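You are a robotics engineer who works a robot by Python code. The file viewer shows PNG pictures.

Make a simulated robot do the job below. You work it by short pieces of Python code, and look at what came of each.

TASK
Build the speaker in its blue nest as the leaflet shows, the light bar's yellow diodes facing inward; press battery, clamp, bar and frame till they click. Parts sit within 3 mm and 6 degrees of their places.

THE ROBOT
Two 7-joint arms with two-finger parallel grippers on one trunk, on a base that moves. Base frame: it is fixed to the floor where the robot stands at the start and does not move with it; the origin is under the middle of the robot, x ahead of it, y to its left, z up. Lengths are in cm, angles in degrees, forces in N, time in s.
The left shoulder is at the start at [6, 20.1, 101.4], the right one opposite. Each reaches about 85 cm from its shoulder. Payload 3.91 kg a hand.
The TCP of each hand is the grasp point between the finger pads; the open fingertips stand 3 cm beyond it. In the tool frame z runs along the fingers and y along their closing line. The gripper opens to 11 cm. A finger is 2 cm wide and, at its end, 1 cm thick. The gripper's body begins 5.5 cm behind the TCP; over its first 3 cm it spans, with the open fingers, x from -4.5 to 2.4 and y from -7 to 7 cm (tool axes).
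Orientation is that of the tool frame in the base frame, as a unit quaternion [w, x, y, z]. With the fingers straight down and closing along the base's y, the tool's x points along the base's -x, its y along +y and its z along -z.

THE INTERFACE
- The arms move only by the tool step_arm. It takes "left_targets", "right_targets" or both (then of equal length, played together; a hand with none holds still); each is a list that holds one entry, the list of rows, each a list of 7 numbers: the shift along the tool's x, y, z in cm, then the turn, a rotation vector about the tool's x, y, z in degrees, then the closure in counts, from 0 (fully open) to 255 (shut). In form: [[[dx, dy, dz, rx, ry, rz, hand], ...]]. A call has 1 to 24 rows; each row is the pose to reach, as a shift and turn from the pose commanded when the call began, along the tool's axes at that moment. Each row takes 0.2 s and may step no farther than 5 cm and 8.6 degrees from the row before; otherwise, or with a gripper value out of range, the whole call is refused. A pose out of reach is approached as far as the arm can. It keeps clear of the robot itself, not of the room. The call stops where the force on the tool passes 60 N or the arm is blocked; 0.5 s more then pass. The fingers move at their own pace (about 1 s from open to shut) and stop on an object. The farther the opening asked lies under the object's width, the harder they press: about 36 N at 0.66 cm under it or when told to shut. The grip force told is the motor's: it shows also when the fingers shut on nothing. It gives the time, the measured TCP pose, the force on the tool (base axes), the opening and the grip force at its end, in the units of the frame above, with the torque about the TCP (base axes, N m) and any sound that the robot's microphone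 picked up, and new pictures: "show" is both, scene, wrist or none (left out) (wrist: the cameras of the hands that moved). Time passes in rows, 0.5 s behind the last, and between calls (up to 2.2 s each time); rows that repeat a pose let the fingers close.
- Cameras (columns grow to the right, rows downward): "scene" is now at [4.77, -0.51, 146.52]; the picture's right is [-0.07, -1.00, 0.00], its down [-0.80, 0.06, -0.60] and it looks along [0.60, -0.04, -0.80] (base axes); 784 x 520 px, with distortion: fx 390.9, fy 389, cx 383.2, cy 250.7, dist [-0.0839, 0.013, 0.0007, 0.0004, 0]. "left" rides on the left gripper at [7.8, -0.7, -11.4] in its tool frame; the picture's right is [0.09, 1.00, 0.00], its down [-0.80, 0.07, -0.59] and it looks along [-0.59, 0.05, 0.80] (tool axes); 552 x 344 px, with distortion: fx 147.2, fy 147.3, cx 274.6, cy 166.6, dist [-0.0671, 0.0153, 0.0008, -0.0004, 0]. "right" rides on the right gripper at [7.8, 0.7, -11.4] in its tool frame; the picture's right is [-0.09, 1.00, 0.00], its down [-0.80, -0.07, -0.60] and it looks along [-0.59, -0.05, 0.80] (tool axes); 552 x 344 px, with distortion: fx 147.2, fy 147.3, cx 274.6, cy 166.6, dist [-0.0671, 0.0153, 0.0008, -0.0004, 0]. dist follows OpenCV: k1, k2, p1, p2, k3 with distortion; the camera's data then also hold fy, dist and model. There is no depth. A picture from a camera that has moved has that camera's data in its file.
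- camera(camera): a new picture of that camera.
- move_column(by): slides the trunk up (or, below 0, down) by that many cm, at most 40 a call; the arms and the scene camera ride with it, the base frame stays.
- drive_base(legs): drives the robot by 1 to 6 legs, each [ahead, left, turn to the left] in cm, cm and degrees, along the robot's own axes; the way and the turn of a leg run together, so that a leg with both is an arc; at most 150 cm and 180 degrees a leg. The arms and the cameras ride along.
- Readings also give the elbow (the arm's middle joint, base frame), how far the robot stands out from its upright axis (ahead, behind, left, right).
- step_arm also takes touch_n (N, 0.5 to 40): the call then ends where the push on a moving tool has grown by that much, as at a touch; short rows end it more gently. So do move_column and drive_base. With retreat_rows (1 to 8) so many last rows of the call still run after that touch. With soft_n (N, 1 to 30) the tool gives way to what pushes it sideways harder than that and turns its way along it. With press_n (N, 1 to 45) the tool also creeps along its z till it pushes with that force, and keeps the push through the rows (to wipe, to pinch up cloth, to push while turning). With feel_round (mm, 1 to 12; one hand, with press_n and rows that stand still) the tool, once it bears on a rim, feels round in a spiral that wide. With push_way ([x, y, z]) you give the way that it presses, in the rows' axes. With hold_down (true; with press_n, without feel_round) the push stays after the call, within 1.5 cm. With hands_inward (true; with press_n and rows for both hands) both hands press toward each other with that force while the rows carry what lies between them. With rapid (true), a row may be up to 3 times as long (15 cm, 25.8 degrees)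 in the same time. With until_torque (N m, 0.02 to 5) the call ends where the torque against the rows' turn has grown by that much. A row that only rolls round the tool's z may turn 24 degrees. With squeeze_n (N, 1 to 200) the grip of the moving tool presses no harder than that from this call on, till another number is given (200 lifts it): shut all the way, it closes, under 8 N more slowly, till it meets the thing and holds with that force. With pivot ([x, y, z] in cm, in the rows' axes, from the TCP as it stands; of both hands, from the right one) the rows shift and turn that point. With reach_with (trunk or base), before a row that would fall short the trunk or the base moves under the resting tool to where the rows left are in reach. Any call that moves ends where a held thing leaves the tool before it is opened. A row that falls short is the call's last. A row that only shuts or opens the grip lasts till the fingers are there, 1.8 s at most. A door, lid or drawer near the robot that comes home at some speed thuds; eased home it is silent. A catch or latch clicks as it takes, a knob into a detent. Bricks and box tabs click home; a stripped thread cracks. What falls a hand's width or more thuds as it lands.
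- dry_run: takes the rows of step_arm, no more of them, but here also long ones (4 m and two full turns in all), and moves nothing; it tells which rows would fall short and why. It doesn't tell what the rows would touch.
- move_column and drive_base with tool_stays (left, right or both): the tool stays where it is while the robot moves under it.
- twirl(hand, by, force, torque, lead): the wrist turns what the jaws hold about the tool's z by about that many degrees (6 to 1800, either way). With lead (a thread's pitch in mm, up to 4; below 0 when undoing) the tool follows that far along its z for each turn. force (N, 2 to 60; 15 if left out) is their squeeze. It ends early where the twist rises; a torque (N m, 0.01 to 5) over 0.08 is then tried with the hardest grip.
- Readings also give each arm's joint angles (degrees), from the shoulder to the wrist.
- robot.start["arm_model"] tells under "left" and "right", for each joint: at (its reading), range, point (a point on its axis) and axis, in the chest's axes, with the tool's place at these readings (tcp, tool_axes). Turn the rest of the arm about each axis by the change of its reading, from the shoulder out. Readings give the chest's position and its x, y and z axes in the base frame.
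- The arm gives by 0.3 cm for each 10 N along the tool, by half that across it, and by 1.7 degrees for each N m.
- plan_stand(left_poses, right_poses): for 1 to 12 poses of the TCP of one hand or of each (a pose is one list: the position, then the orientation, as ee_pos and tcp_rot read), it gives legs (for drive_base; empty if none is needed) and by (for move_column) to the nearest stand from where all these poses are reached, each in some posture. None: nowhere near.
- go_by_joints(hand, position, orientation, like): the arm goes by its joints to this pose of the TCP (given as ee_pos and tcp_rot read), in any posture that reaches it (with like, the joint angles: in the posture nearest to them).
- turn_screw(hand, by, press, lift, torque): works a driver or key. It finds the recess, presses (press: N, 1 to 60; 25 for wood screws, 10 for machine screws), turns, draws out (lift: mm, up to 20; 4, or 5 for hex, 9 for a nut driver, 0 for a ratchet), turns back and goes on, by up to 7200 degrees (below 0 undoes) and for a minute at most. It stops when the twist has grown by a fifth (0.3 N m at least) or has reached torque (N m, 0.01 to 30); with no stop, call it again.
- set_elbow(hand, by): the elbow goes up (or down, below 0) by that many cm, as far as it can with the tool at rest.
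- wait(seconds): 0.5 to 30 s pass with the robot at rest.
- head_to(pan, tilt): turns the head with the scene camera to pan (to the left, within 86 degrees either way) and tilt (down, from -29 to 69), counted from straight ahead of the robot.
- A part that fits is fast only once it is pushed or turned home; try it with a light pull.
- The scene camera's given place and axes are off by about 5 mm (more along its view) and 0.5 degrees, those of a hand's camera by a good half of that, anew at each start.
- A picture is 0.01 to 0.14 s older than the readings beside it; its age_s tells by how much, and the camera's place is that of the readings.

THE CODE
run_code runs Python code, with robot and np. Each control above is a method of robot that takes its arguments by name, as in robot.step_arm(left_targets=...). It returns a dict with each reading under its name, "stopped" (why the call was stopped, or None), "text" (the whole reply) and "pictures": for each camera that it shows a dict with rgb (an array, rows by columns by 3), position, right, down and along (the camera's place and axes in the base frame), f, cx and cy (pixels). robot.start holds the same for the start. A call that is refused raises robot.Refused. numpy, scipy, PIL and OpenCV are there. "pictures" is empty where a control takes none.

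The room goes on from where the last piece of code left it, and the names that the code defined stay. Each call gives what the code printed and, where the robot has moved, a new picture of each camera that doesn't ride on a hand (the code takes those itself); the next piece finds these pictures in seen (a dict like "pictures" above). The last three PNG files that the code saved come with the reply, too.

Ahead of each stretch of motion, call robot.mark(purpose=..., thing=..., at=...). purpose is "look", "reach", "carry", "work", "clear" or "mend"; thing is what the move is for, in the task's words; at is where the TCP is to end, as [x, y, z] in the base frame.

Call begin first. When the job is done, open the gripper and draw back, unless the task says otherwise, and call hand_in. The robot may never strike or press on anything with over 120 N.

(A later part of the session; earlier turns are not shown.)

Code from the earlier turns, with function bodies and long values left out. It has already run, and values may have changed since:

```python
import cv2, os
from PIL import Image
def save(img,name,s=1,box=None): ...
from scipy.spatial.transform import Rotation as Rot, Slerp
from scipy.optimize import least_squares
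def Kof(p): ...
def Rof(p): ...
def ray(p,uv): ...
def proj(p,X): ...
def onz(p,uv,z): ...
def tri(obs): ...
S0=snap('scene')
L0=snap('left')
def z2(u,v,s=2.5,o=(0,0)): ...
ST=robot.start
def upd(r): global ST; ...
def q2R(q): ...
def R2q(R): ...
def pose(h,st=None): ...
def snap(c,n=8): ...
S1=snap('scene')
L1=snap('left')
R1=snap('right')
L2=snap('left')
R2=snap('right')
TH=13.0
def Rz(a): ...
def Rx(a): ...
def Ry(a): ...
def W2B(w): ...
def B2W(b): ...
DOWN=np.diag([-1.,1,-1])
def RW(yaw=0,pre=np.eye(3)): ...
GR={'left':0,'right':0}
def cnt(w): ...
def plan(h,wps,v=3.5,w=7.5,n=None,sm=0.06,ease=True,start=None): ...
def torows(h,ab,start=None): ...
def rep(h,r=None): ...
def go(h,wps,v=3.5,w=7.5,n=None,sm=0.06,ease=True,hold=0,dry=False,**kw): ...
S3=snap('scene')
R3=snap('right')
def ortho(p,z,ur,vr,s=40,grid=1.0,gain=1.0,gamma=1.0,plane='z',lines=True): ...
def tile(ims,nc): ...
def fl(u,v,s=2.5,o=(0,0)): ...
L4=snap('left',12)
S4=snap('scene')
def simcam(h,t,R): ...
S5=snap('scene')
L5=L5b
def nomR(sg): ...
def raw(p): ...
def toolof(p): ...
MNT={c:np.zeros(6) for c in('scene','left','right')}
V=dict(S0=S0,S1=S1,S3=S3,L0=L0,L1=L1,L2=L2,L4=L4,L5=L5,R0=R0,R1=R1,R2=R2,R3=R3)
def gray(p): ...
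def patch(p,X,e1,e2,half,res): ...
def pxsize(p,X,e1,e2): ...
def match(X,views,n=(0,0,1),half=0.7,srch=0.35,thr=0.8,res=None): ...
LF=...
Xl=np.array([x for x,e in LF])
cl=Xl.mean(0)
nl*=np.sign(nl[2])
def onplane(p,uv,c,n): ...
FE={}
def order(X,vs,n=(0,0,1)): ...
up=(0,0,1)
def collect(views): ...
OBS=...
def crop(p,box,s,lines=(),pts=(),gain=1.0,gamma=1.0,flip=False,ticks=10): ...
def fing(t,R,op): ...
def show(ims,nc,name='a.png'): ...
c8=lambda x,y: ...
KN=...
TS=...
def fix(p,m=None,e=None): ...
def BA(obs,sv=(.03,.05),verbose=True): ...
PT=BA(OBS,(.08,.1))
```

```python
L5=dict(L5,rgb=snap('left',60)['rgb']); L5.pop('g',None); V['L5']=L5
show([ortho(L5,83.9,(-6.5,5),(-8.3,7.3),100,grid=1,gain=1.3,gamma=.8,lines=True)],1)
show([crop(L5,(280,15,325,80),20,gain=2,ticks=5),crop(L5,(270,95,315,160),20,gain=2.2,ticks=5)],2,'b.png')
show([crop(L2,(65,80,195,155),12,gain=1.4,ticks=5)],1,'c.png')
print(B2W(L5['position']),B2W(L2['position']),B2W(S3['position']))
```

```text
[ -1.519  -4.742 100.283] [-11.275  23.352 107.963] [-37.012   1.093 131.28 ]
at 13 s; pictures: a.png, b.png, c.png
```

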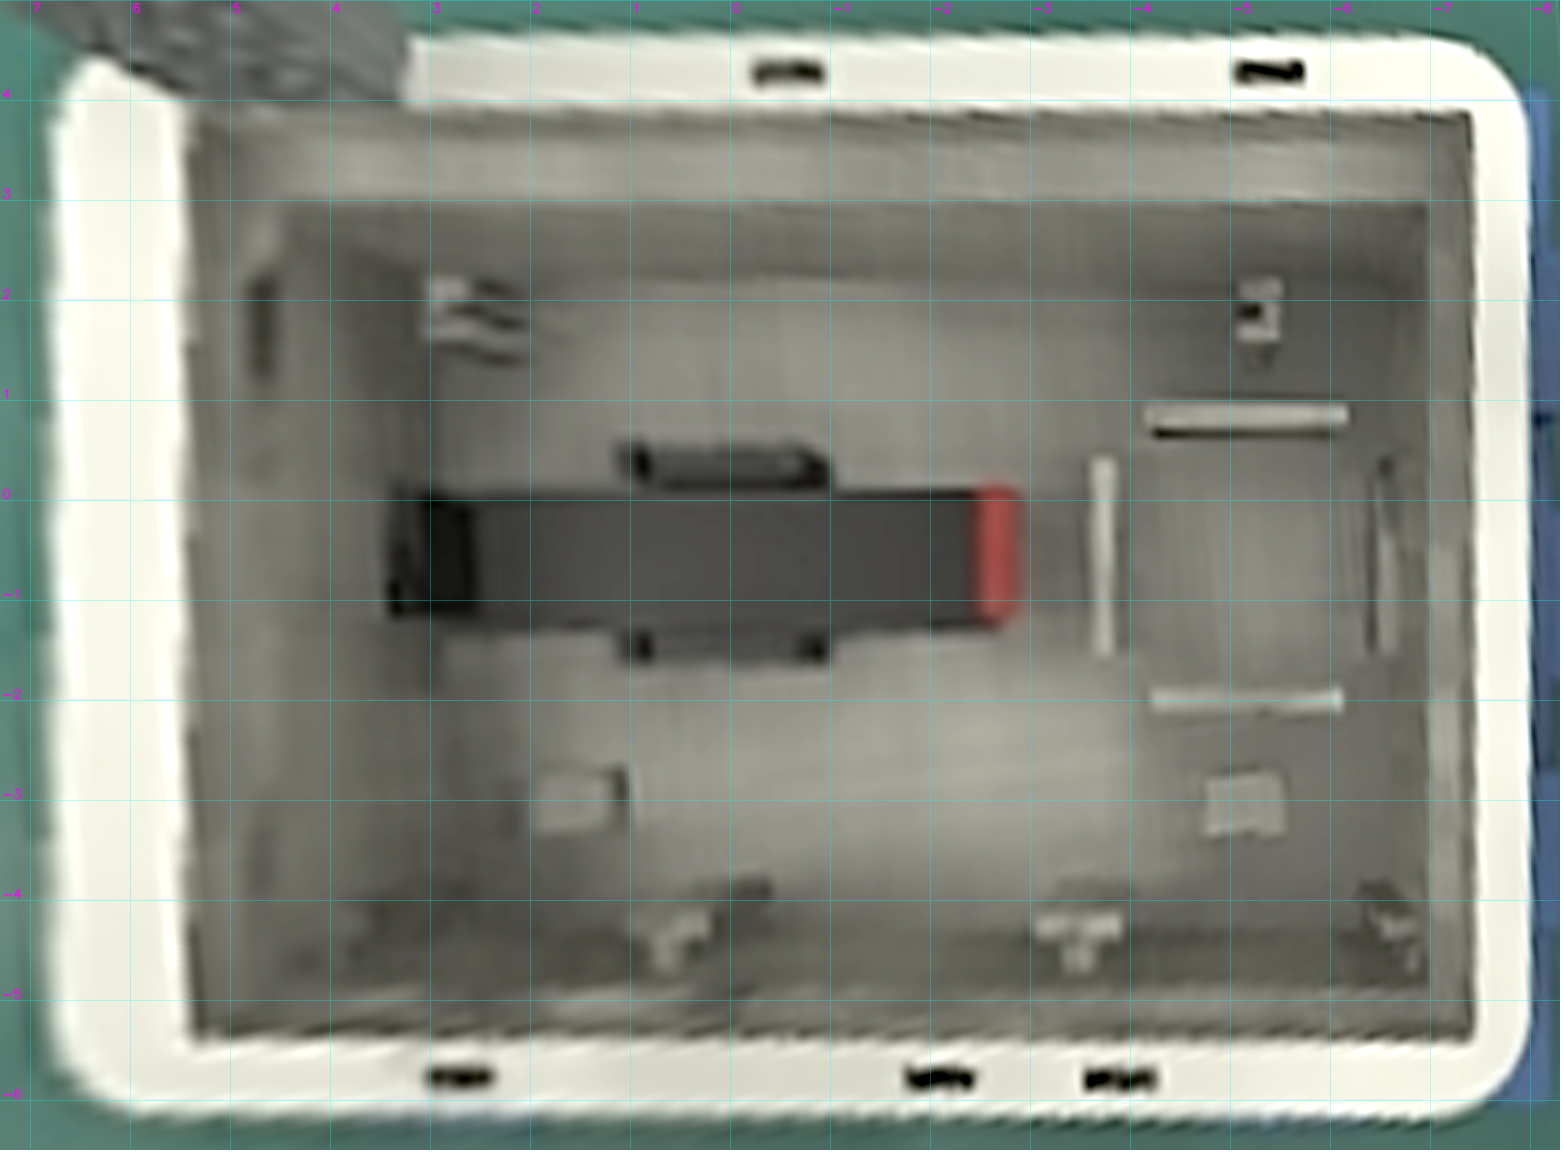

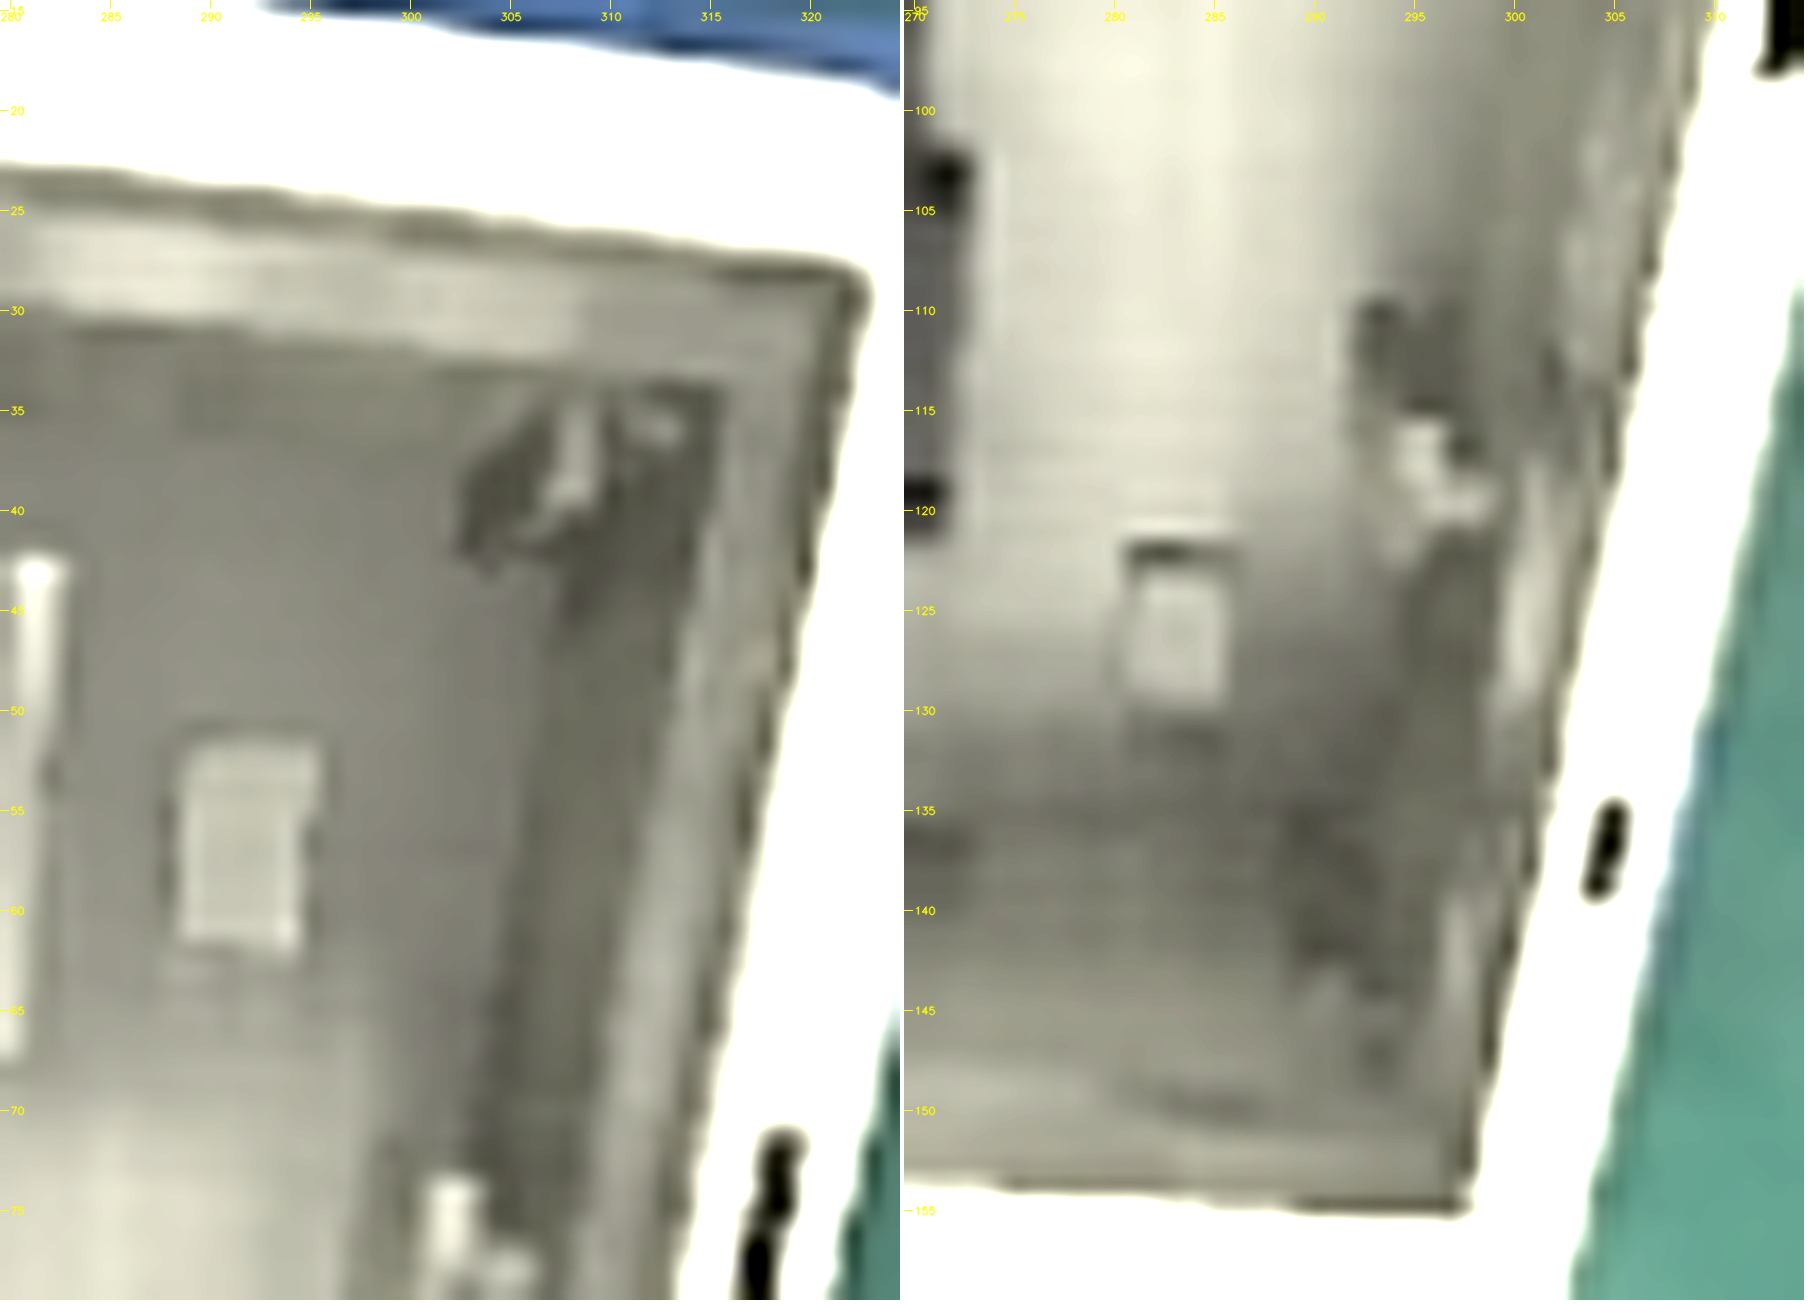

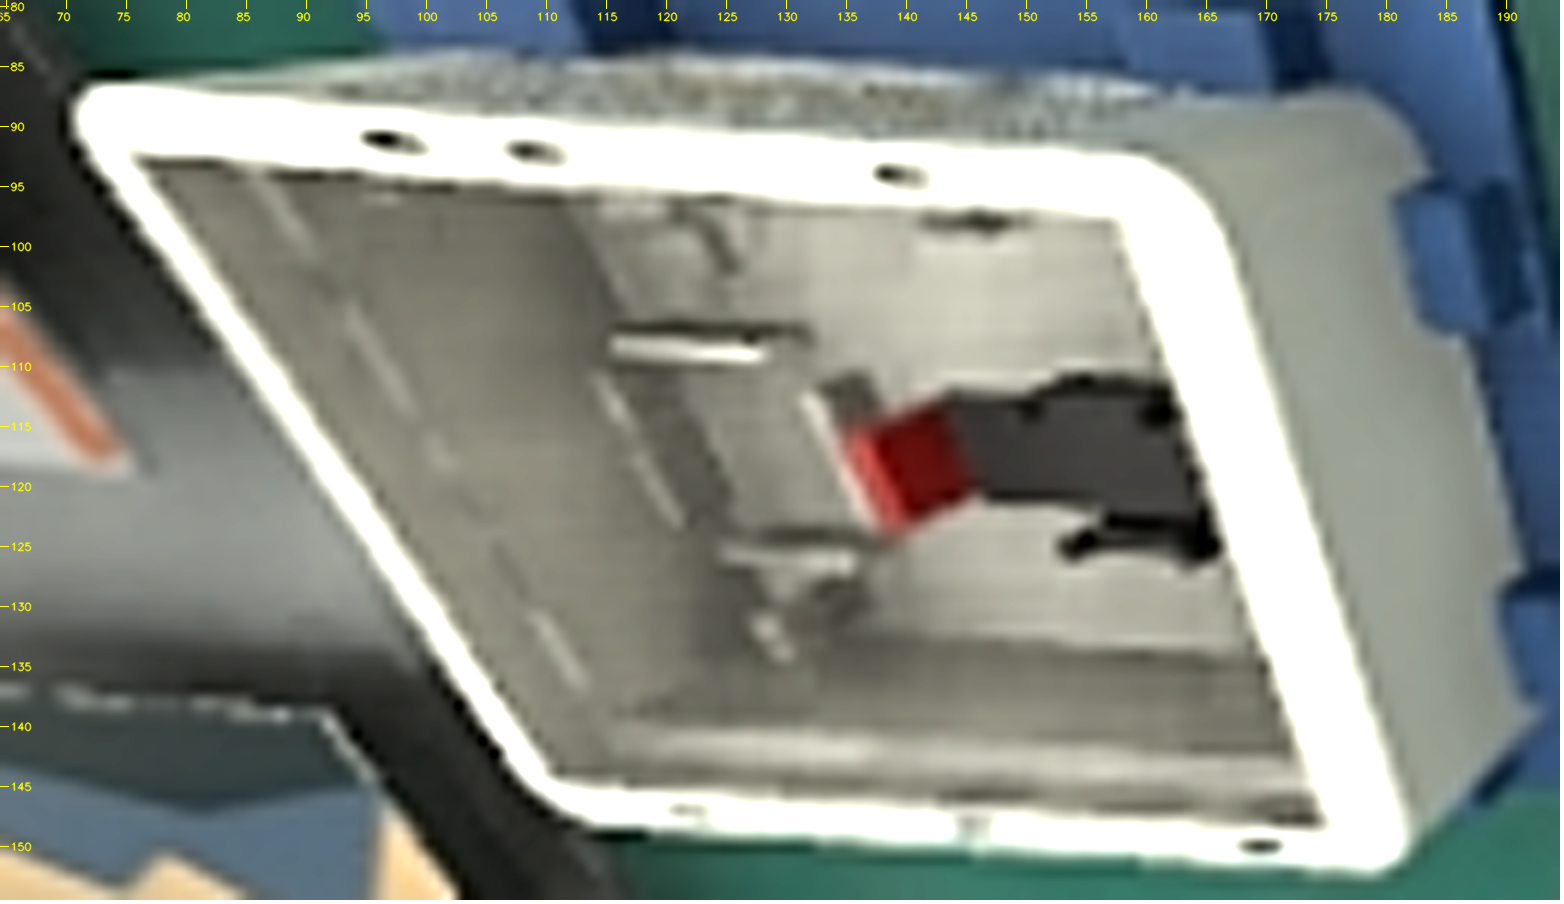

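```python
o5=lambda x,y: proj(L5,W2B([5-y/100,7.3-x/100,83.9]))[0]
l2=lambda x,y: z2(x,y,12,(65,80)); s3=lambda x,y: z2(x,y,11,(305,208))
def T(name,*o):
    X,e=tri(o); print(name,B2W(X).round(2),e); return B2W(X)
T('postR',(L5,o5(1260,311)),(L2,l2(774,638)),(S3,s3(1075,342)))
T('postL',(L5,o5(447,309)),(S3,s3(428,380)),(L4,fl(697,836)))
T('wallB',(L5,o5(1247,414)),(L2,l2(790,557)),(S3,s3(1073,438)))
T('wallF',(L5,o5(1247,699)),(L2,l2(690,349)),(S3,s3(1098,631)))
T('wallL',(L5,o5(1103,556)),(S3,s3(967,545)))
T('wallR',(L5,o5(1390,555)),(L2,l2(640,450)))
T('red',(L5,o5(1000,552)),(L2,l2(868,483)),(S3,s3(880,508)))
T('restR',(L5,o5(1244,803)),(L2,l2(690,250)))
T('ledgeBR',(L5,o5(1428,203)),(S3,s3(1190,215)),(L2,l2(615,722)))
T('ledgeBL',(L5,o5(290,203)),(S3,s3(360,265)),(L4,fl(668,765)))
T('ribR bar',(L5,o5(1079,924)),(L2,l2(640,208)))
T('floorBR',(L5,o5(1395,280)),(S3,s3(1172,375)))
# tray
s3t=lambda x,y: z2(x,y,10,(135,190)); l2t=lambda x,y: fl(x,y,12,(205,150)); l4t=lambda x,y: fl(x,y,7,(0,195))
T('drvR TFL',(S3,s3t(1095,437)),(L2,l2t(1095,490)),(L4,l4t(698,480)))
T('drvR TFR',(S3,s3t(1303,431)),(L2,l2t(1290,498)),(L4,l4t(938,500)))
T('drvR TBR',(S3,s3t(1305,419)),(L2,l2t(1289,482)),(L4,l4t(962,477)))
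T('rad TFL',(S3,s3t(622,463)),(L2,l2t(647,462)),(L4,l4t(45,440)))
T('rad TBR',(S3,s3t(877,441)),(L2,l2t(888,456)),(L4,l4t(445,434)))
T('pcb TL',(S3,s3t(316,160)),(L2,l2t(362,115)),(L4,l4t(478,52)))
T('pcb TR',(L2,l2t(823,143)),(L4,l4t(905,92)))
T('foam FL',(S3,s3t(935,1016)),(L2,l2t(1015,1145)))
T('foam FR',(S3,s3t(1128,983)),(L2,l2t(1212,1130)))
T('foam BL',(S3,s3t(938,856)),(L2,l2t(995,933)))
T('foam BR',(S3,s3t(1128,826)),(L2,l2t(1184,926)))
show([ortho(p,80.8,(1,15),(16,38),35,grid=1,gain=1.3,gamma=.7) for p in (S0,S3,L0,L1,L2,L4)],2)
```

```text
postR [ 2.51 -5.39 81.04] [[-0.2, 0.0], [-0.1, -0.0], [-0.0, 0.1]]
postL [ 2.51  4.2  81.01] [[0.1, 0.2], [0.3, 0.1], [0.3, 0.7]]
wallB [ 1.41 -5.28 80.14] [[-0.0, -0.1], [-0.0, -0.0], [-0.1, 0.0]]
wallF [-2.07 -5.27 80.09] [[-0.2, -0.1], [-0.1, -0.2], [-0.1, -0.0]]
wallL [-0.34 -3.52 80.  ] [[0.1, -0.3], [-0.2, -0.0]]
wallR [-0.32 -7.03 80.08] [[-0.1, 0.0], [-0.0, -0.0]]
red [-0.37 -2.31 81.1 ] [[0.2, 0.4], [0.2, 0.1], [0.4, -0.1]]
restR [-3.41 -5.24 79.33] [[-0.3, 0.1], [-0.2, -0.2]]
ledgeBR [ 3.33 -7.11 82.8 ] [[-0.6, 0.2], [-0.0, 0.4], [-0.3, 0.0]]
ledgeBL [ 3.29  5.06 82.79] [[-0.1, 0.3], [0.1, 0.3], [-0.3, 0.6]]
ribR bar [-4.59 -3.31 81.69] [[-0.2, 0.0], [-0.1, -0.1]]
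floorBR [ 3.29 -7.14 79.11] [[0.0, 0.8], [0.4, -0.0]]
drvR TFL [ 5.09 20.62 81.61] [[0.0, 0.3], [-0.1, 0.5], [0.6, -0.6]]
drvR TFR [ 5.12 17.22 81.64] [[-0.4, -0.5], [-0.1, 0.2], [0.3, -1.8]]
drvR TBR [ 5.44 17.22 81.62] [[-0.3, -0.7], [-0.0, 0.1], [0.3, -1.9]]
rad TFL [ 4.98 28.45 81.79] [[-0.0, 0.4], [-0.1, 0.8], [2.2, -1.4]]
rad TBR [ 5.29 24.26 81.76] [[-0.1, -0.2], [-0.0, 0.0], [0.2, -0.4]]
pcb TL [12.54 35.56 81.81] [[0.2, 0.1], [0.1, 0.1], [0.1, -0.1]]
pcb TR [12.77 26.12 81.6 ] [[-0.0, 0.3], [0.3, -0.4]]
foam FL [-5.79 21.64 81.36] [[0.0, -0.0], [0.0, -0.0]]
foam FR [-5.34 18.83 81.25] [[-0.0, 0.0], [-0.0, 0.0]]
foam BL [-2.8  22.06 81.28] [[0.2, -0.2], [0.1, -0.2]]
foam BR [-2.44 19.19 81.23] [[0.1, -0.1], [0.0, -0.1]]
at 13 s; pictures: a.png
```

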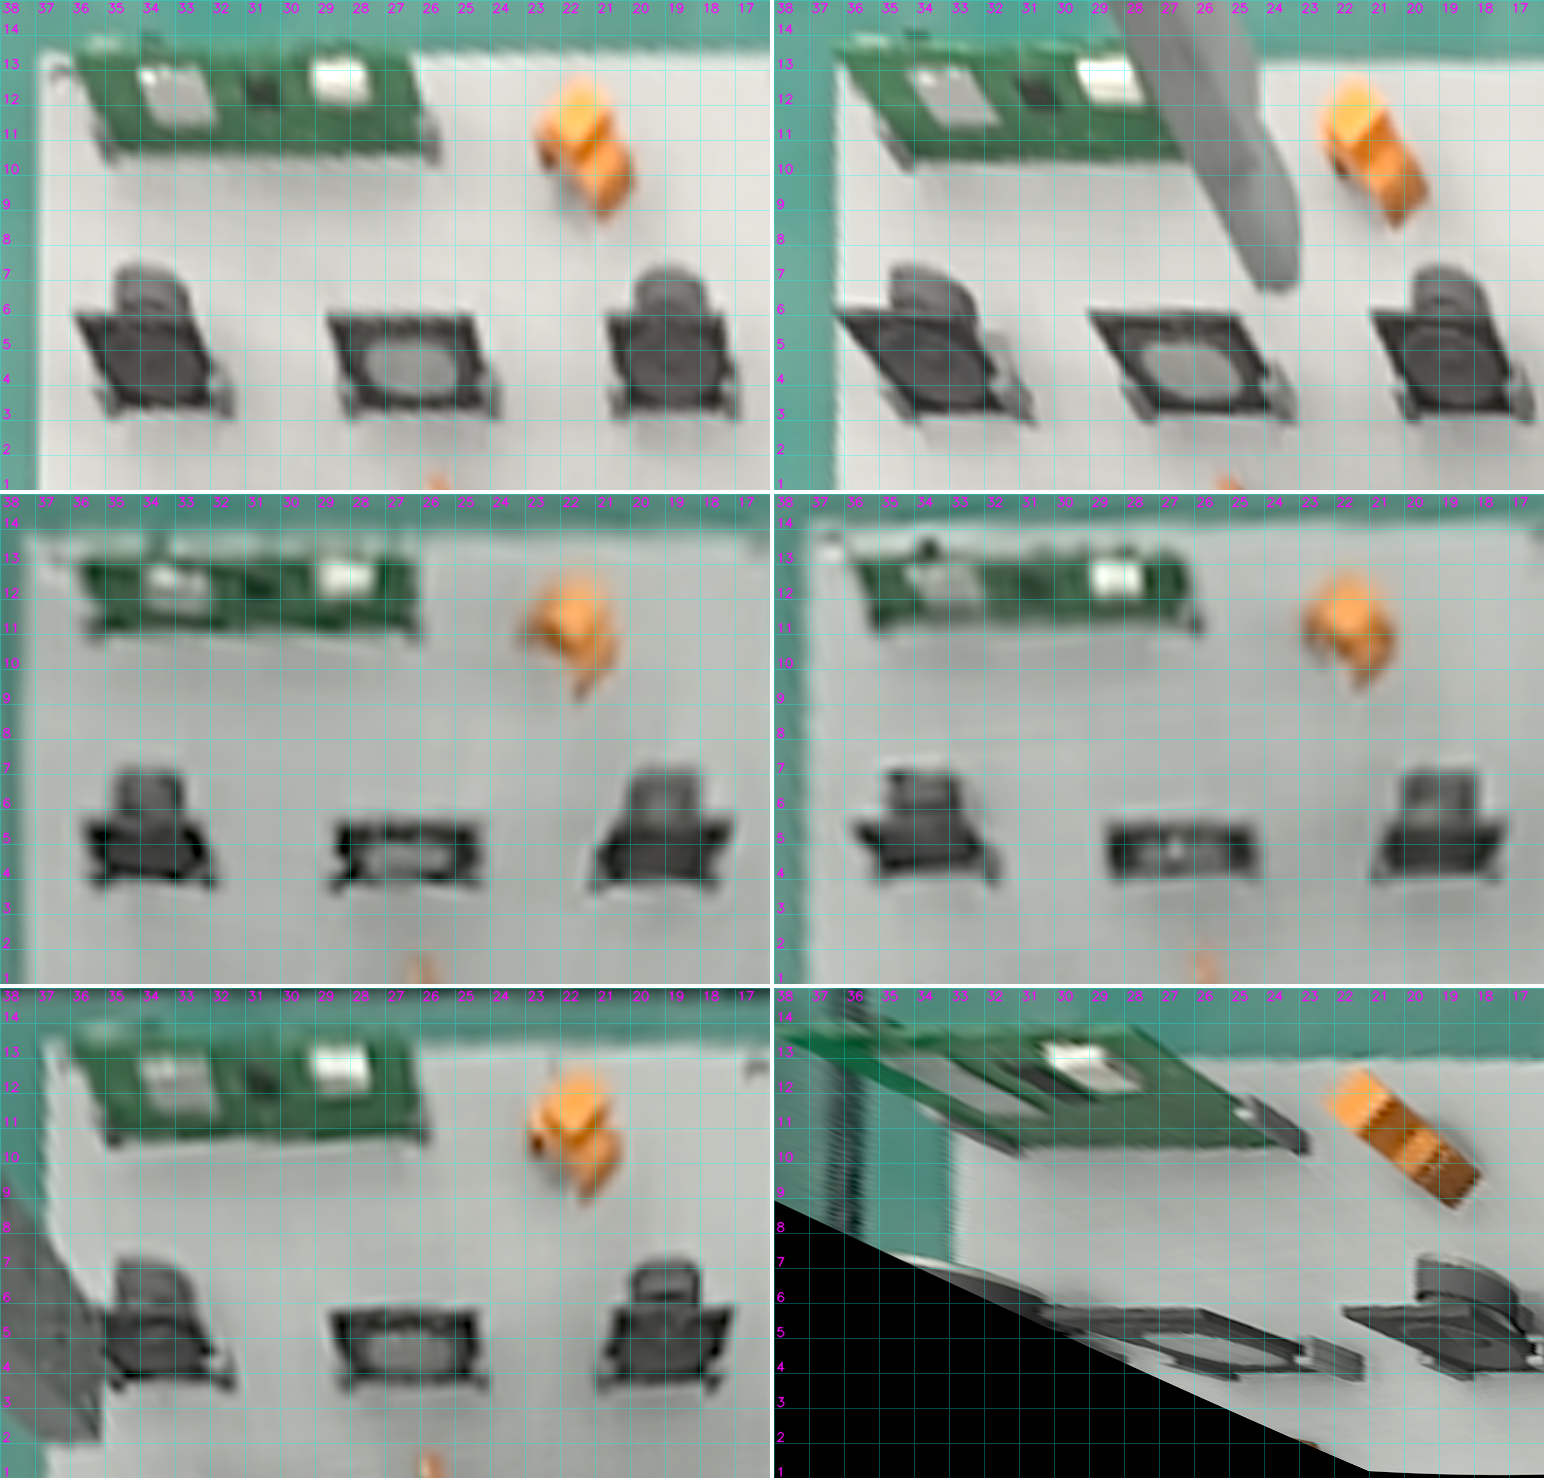

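```python
def rpose(h,st=None):
    st=st or ST
    return np.array(st[h+'_ee_pos'],float),q2R(st[h+'_tcp_rot'])
def pose(h,st=None):
    p=dict(robot.camera(camera=h)['pictures'][h]); p['cam']=h
    return toolof(p)
def shot(c,name,n=16):
    p=snap(c,n if c!='scene' else 4); p['name']=name; fix(p); V[name]=p; globals()[name]=p; return p
t=W2B([5.27,18.92,86.0])
robot.mark(purpose='reach',thing='first speaker driver',at=W2B([5.27,18.92,84.2]).tolist())
go('left',[(W2B([3.5,15,88.8]),RW(90),cnt(2.5)),(t,RW(90),cnt(1.4))],v=3)
shot('left','L6',30);shot('scene','S6')
show([crop(L6,(175,40,375,190),8,fing(*toolof(L6),ST['left_opening']),gamma=.7)],1)
show([crop(S6,(215,195,295,260),16,fing(*toolof(L6),ST['left_opening']),gamma=.7,ticks=5)],1,'b.png')
```

```text
left t 15.9 W [ 5.23 18.85 86.18] yaw,ry,rx [90.1  0.3 -0.2] F [ 0.5 -0.1  0.4] T [-0.01  0.02  0.01] open 1.37 gf 0.0 stop None ["left joints allow a turn about the tool's z of: [300.0, -130.0]"]
at 16 s; pictures: scene, a.png, b.png
```

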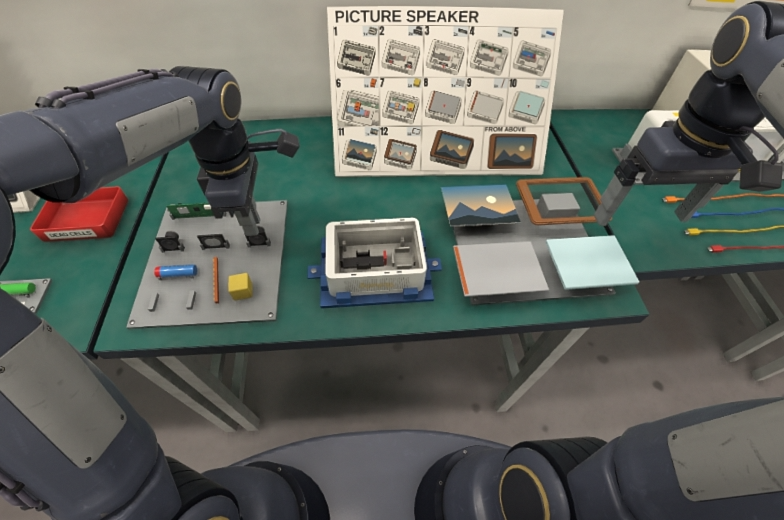

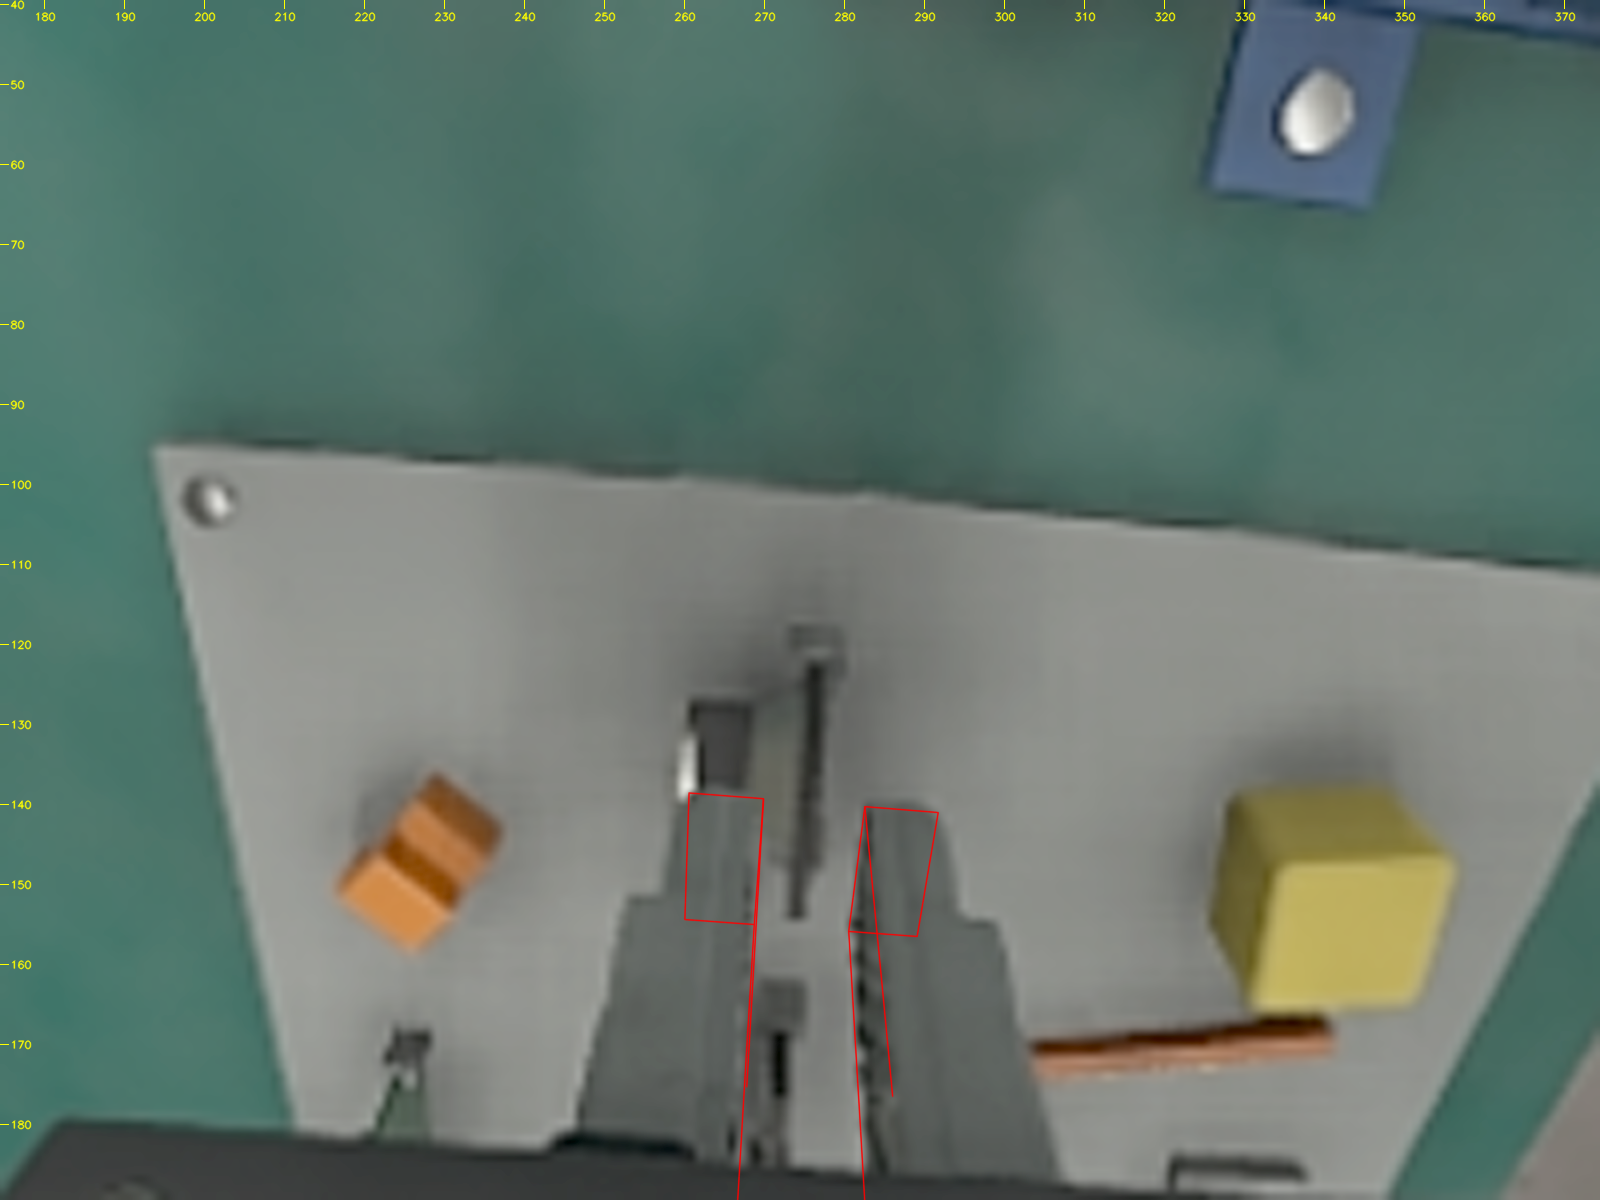

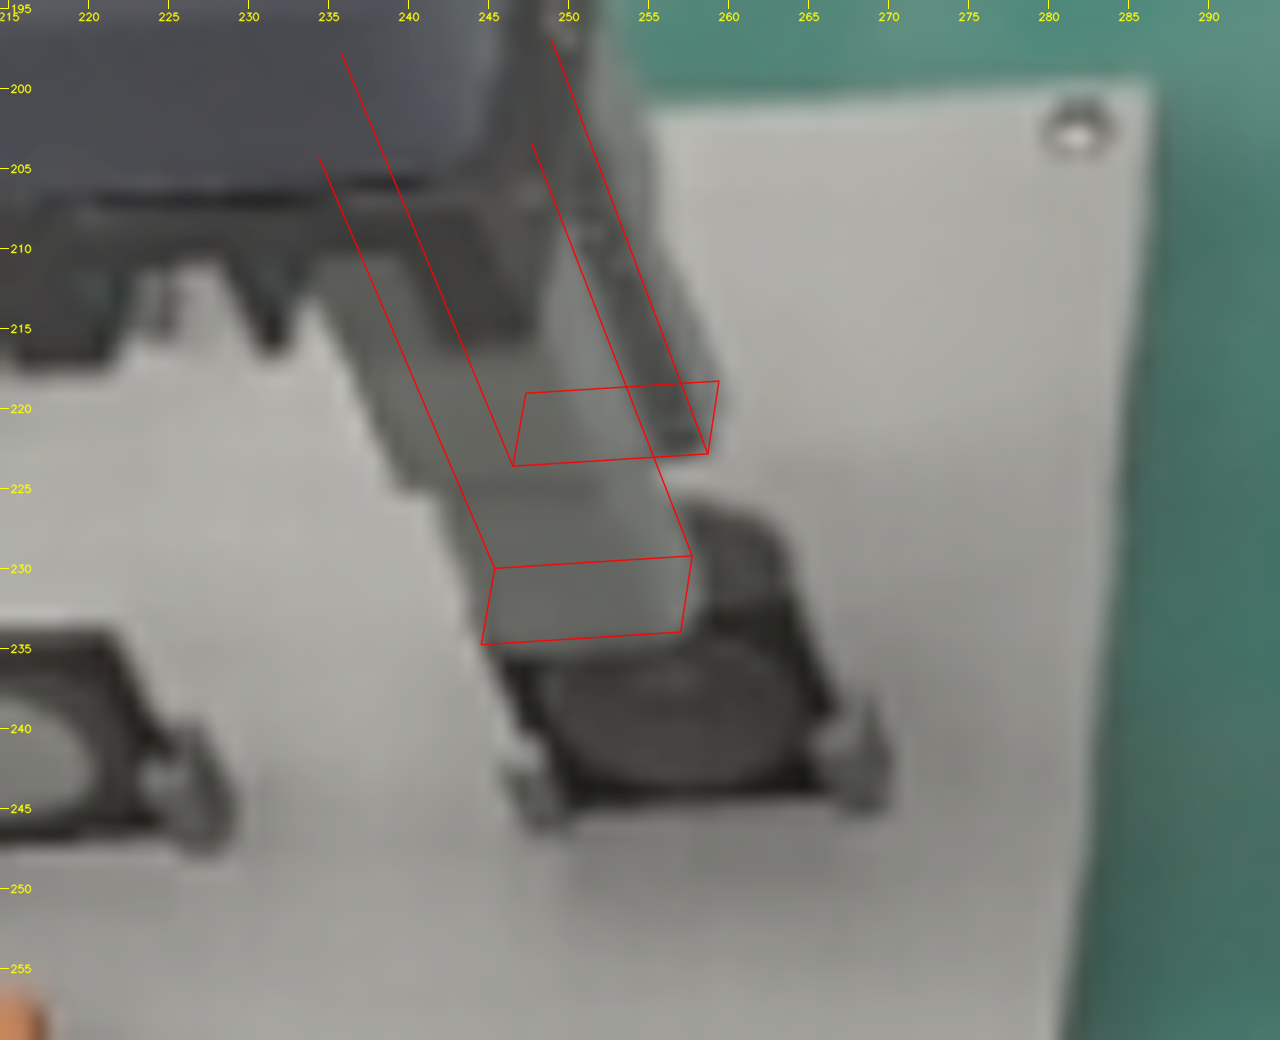

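```python
def box(c,sz,R=None,base=False):
    R=np.eye(3) if R is None else R
    h=np.array(sz)/2; L=[]
    for a in range(3):
        b,d=[i for i in range(3) if i!=a]
        for s1 in(-1,1):
            for s2 in(-1,1):
                e=np.zeros((2,3)); e[0,a]=-h[a]; e[1,a]=h[a]; e[:,b]=s1*h[b]; e[:,d]=s2*h[d]
                w=e@R.T+c; L.append(w if base else W2B(w))
    return L
def circ(c,r,ax=0):
    a=np.linspace(0,2*np.pi,25); e=np.zeros((25,3)); b,d=[i for i in range(3) if i!=ax]; e[:,b]=r*np.cos(a); e[:,d]=r*np.sin(a)
    return W2B(e+c)
def around(p,Xw,half,size=600,lines=(),pts=(),**kw):
    X=W2B(Xw); uv=proj(p,X)[0]; d=np.linalg.norm(X-p['position']); ca=(X-p['position'])@p['along']/d
    hp=int(half*p['f']/d/ca**1.3)+1; H,Wd=p['rgb'].shape[:2]
    x0=int(np.clip(uv[0]-hp,0,Wd-2*hp)); y0=int(np.clip(uv[1]-hp,0,H-2*hp))
    s=size/(2*hp); kw.setdefault('ticks',5 if hp<35 else 10)
    return crop(p,(x0,y0,x0+2*hp,y0+2*hp),s,lines,pts,**kw)
c=np.array([5.27,18.92,79.95])
M=box(c,(0.3,3.3,3.3))+[circ(c+[0.85,0,0],1.0),circ(c+[1.75,0,0],1.0)]
show([around(p,c+[.5,0,0],2.8,560,M,gamma=.6) for p in (L6,L4,L2,S3,S1)]+[around(L6,c+[.5,0,0],2.8,560,gamma=.6)],3)
```

```text
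at 16 s; pictures: a.png
```

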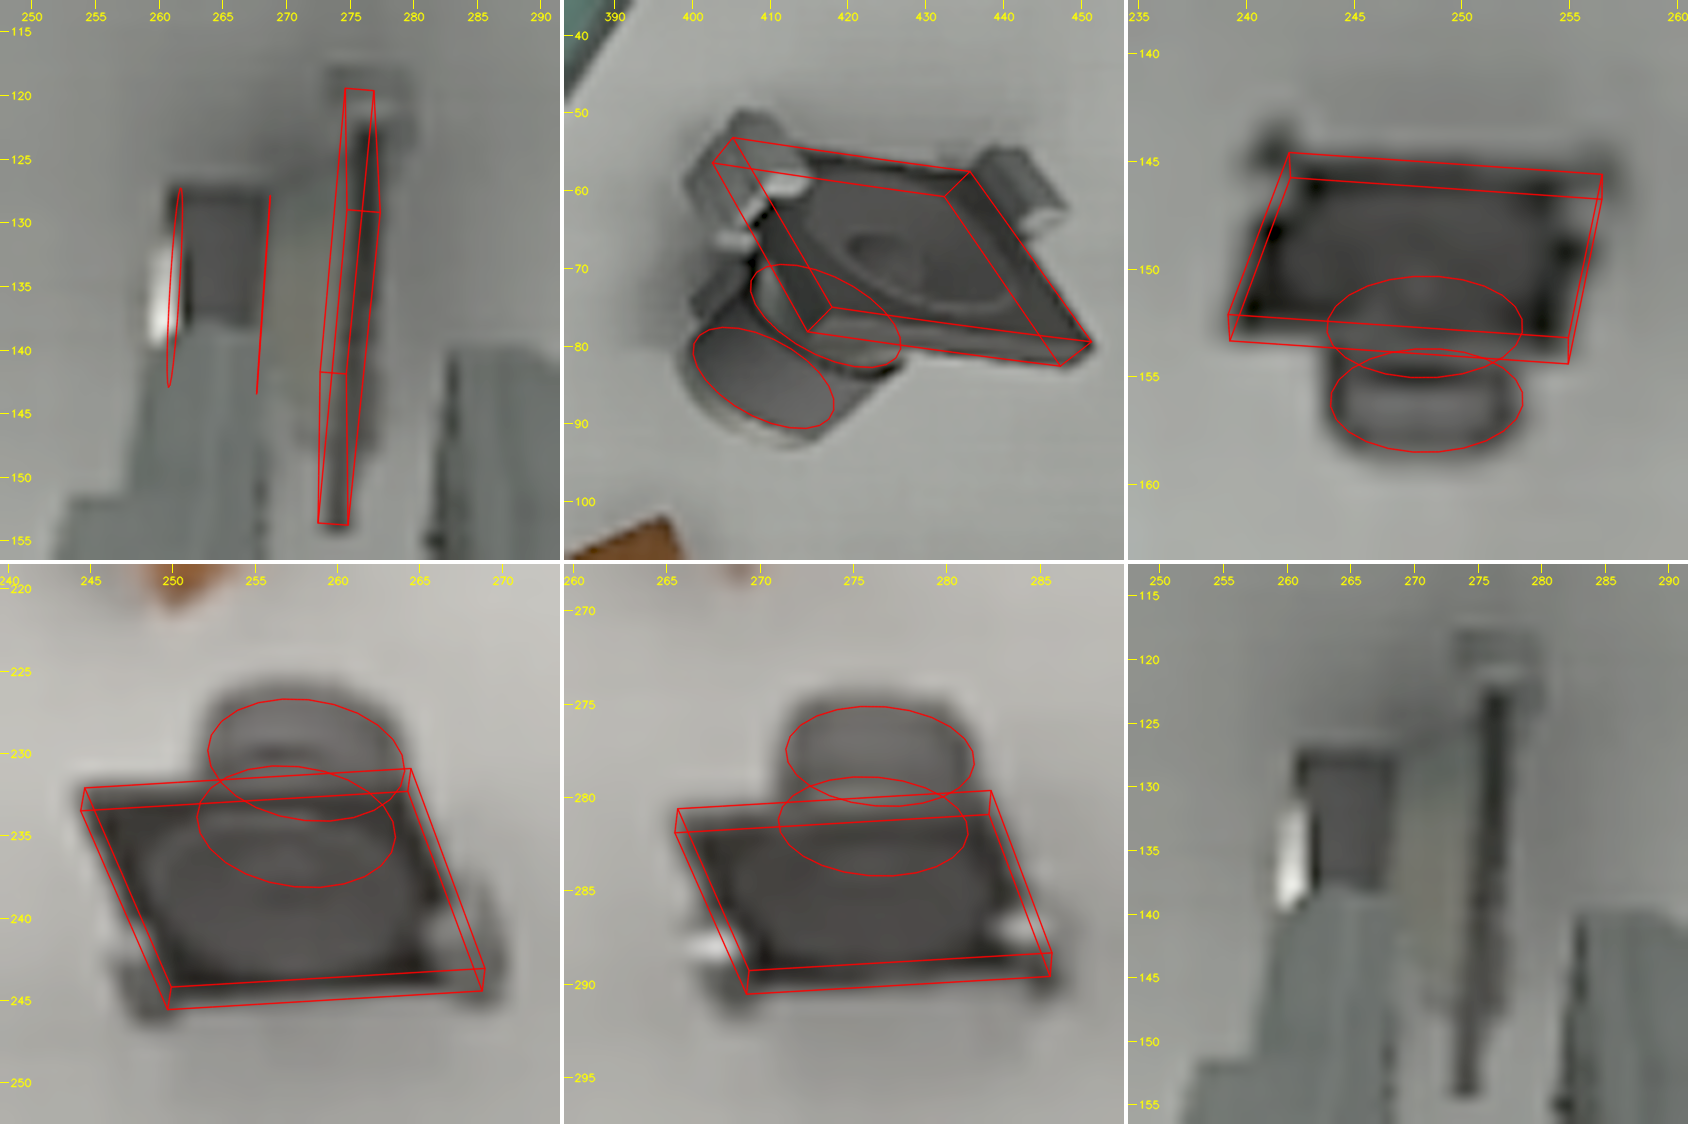

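```python
def grip(h,w,n=1,**kw):
    g=255. if w<=0 else float(round(cnt(w)))
    r=upd(robot.step_arm(**{h+'_targets':[[[0,0,0,0,0,0,g]]*n]},**kw)); GR[h]=g; rep(h); return r
go('left',[(W2B([5.24,18.97,84.3]),RW(90))],v=0.6,touch_n=4)
shot('left','L7',16)
c=np.array([5.22,18.96,79.96]); M=box(c,(0.28,3.35,3.35))
show([around(L7,c+[.5,0,0],2.8,700,M+fing(*toolof(L7),ST['left_opening']),gamma=.6),around(shot('scene','S7'),c+[.5,0,0],2.8,700,M+fing(*toolof(L7),ST['left_opening']),gamma=.6)],2)
```

```text
left t 17.7 W [ 5.41 19.18 84.27] yaw,ry,rx [90.1 -0.3  0.3] F [0.2 0.3 1.1] T [-0.02 -0.03 -0.01] open 1.37 gf 0.2 stop stopped in row 5 (left hand): the force on the tool changed by as much as was asked; the commanded pose now lies on the row's line, as far along as the tool got ["left joints allow a turn about the tool's z of: [300.0, -130.0]", "stopped in row 5 (left hand): the force on the tool changed by as much as was asked; the commanded pose now lies on the row's line, as far along as the tool got"]
at 18 s; pictures: scene, a.png
```

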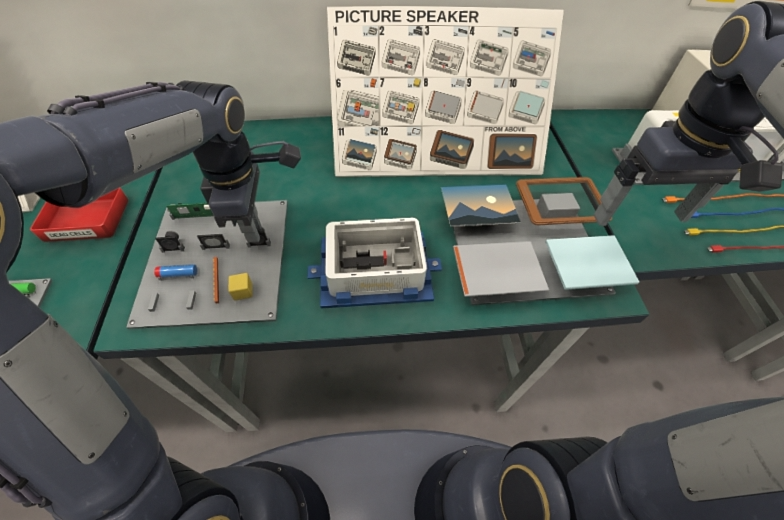

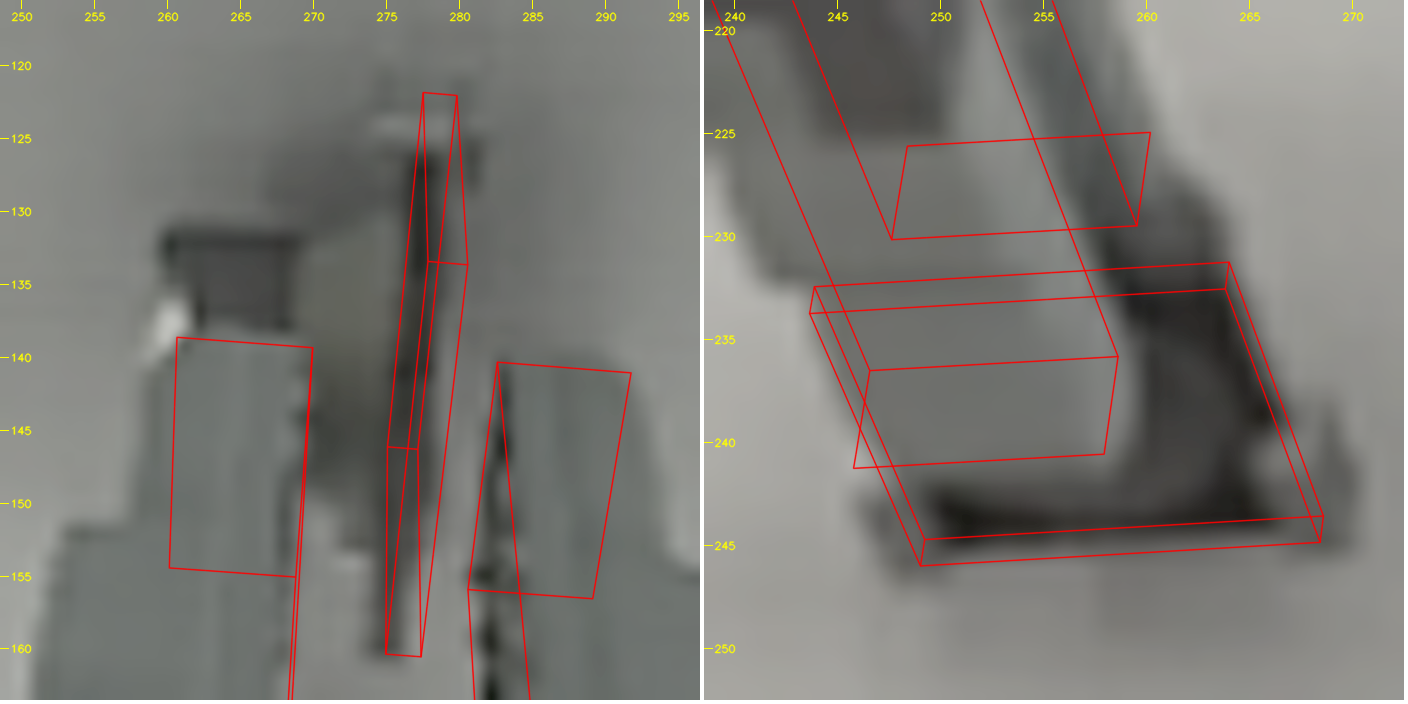

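```python
def relT(a,b): return a[1].T@(b[0]-a[0]),a[1].T@b[1]
def mul(a,d): return a[0]+a[1]@d[0],a[1]@d[1]
def eul(R): return Rot.from_matrix(Rz(TH).T@R@DOWN).as_euler('zyx',degrees=True)
def avgp(ps): return np.mean([p[0] for p in ps],0),Rot.from_matrix([p[1] for p in ps]).mean().as_matrix()
C=avgp([toolof(L2),rpose('left',L2['st']),rpose('left',S3['st'])])
Rl=RW(0,Ry(-30))
for Mk,Tk,pv in [(rpose('left',S3['st']),(W2B([10.955,5.2,88.527]),Rl),L4),(rpose('left',L4['st']),(W2B([-2.2,3.6,89]),RW(90)),L5),(toolof(L5),(W2B([5.27,18.92,86.0]),RW(90)),L6),(toolof(L6),(W2B([5.24,18.97,84.3]),RW(90)),L7)]:
    C=mul(C,relT(Mk,Tk))
    print('cmd',B2W(C[0]),eul(C[1]),'cam',B2W(toolof(pv)[0]),eul(toolof(pv)[1]),'read',B2W(rpose('left',pv['st'])[0]),eul(rpose('left',pv['st'])[1]))
for p in (S3,S4,S5,S6,S7): print('right',B2W(rpose('right',p['st'])[0]),eul(rpose('right',p['st'])[1]),p['st']['right_joint angles'],B2W(raw(p)[0]))
for i in range(2): print(B2W(pose('right')[0]),eul(pose('right')[1]))
show([crop(L7,(100,0,480,200),4.4,gamma=.8)],1)
```

```text
cmd [10.905  5.218 88.563] [ -0.037 -30.002  -0.029] cam [10.964  5.375 88.62 ] [  0.176 -30.149   0.227] read [10.864  5.405 88.63 ] [  0.069 -29.969  -0.015]
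cmd [-2.163  3.434 88.924] [89.908 -0.034  0.038] cam [-2.34   3.413 88.879] [89.842 -0.007  0.143] read [-2.231  3.45  88.9  ] [89.913 -0.018  0.161]
cmd [ 5.432 18.945 86.02 ] [90.065 -0.027 -0.105] cam [ 5.226 18.853 86.184] [90.097  0.27  -0.217] read [ 5.232 18.795 86.21 ] [89.913  0.179 -0.143]
cmd [ 5.455 19.066 84.136] [89.969 -0.297  0.113] cam [ 5.415 19.185 84.274] [90.088 -0.314  0.347] read [ 5.339 19.037 84.33 ] [90.075 -0.287  0.375]
right [ -5.857 -35.995  96.9  ] [-0.143  0.215  0.14 ] [-1.3, -0.8, -12.7, 88.0, -19.8, 88.9, -11.7] [-37.238   1.495 131.51 ]
right [ -5.869 -36.136  96.87 ] [-0.256  0.114  0.013] [-1.3, -0.9, -12.7, 88.0, -19.9, 88.9, -11.7] [-37.191   1.433 131.51 ]
right [ -5.871 -36.146  96.87 ] [-0.256  0.114  0.013] [-1.3, -0.9, -12.7, 88.0, -19.9, 88.9, -11.7] [-37.205   1.416 131.51 ]
right [ -5.874 -36.114  96.88 ] [-0.256  0.114  0.013] [-1.3, -0.9, -12.7, 88.0, -19.9, 88.9, -11.7] [-37.194   1.464 131.51 ]
right [ -5.874 -36.114  96.88 ] [-0.256  0.114  0.013] [-1.3, -0.9, -12.7, 88.0, -19.9, 88.9, -11.7] [-37.194   1.464 131.51 ]
[ -6.123 -36.154  96.77 ] [-0.223  0.136  0.116]
[ -6.123 -36.154  96.77 ] [-0.223  0.136  0.116]
at 18 s; pictures: a.png
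```

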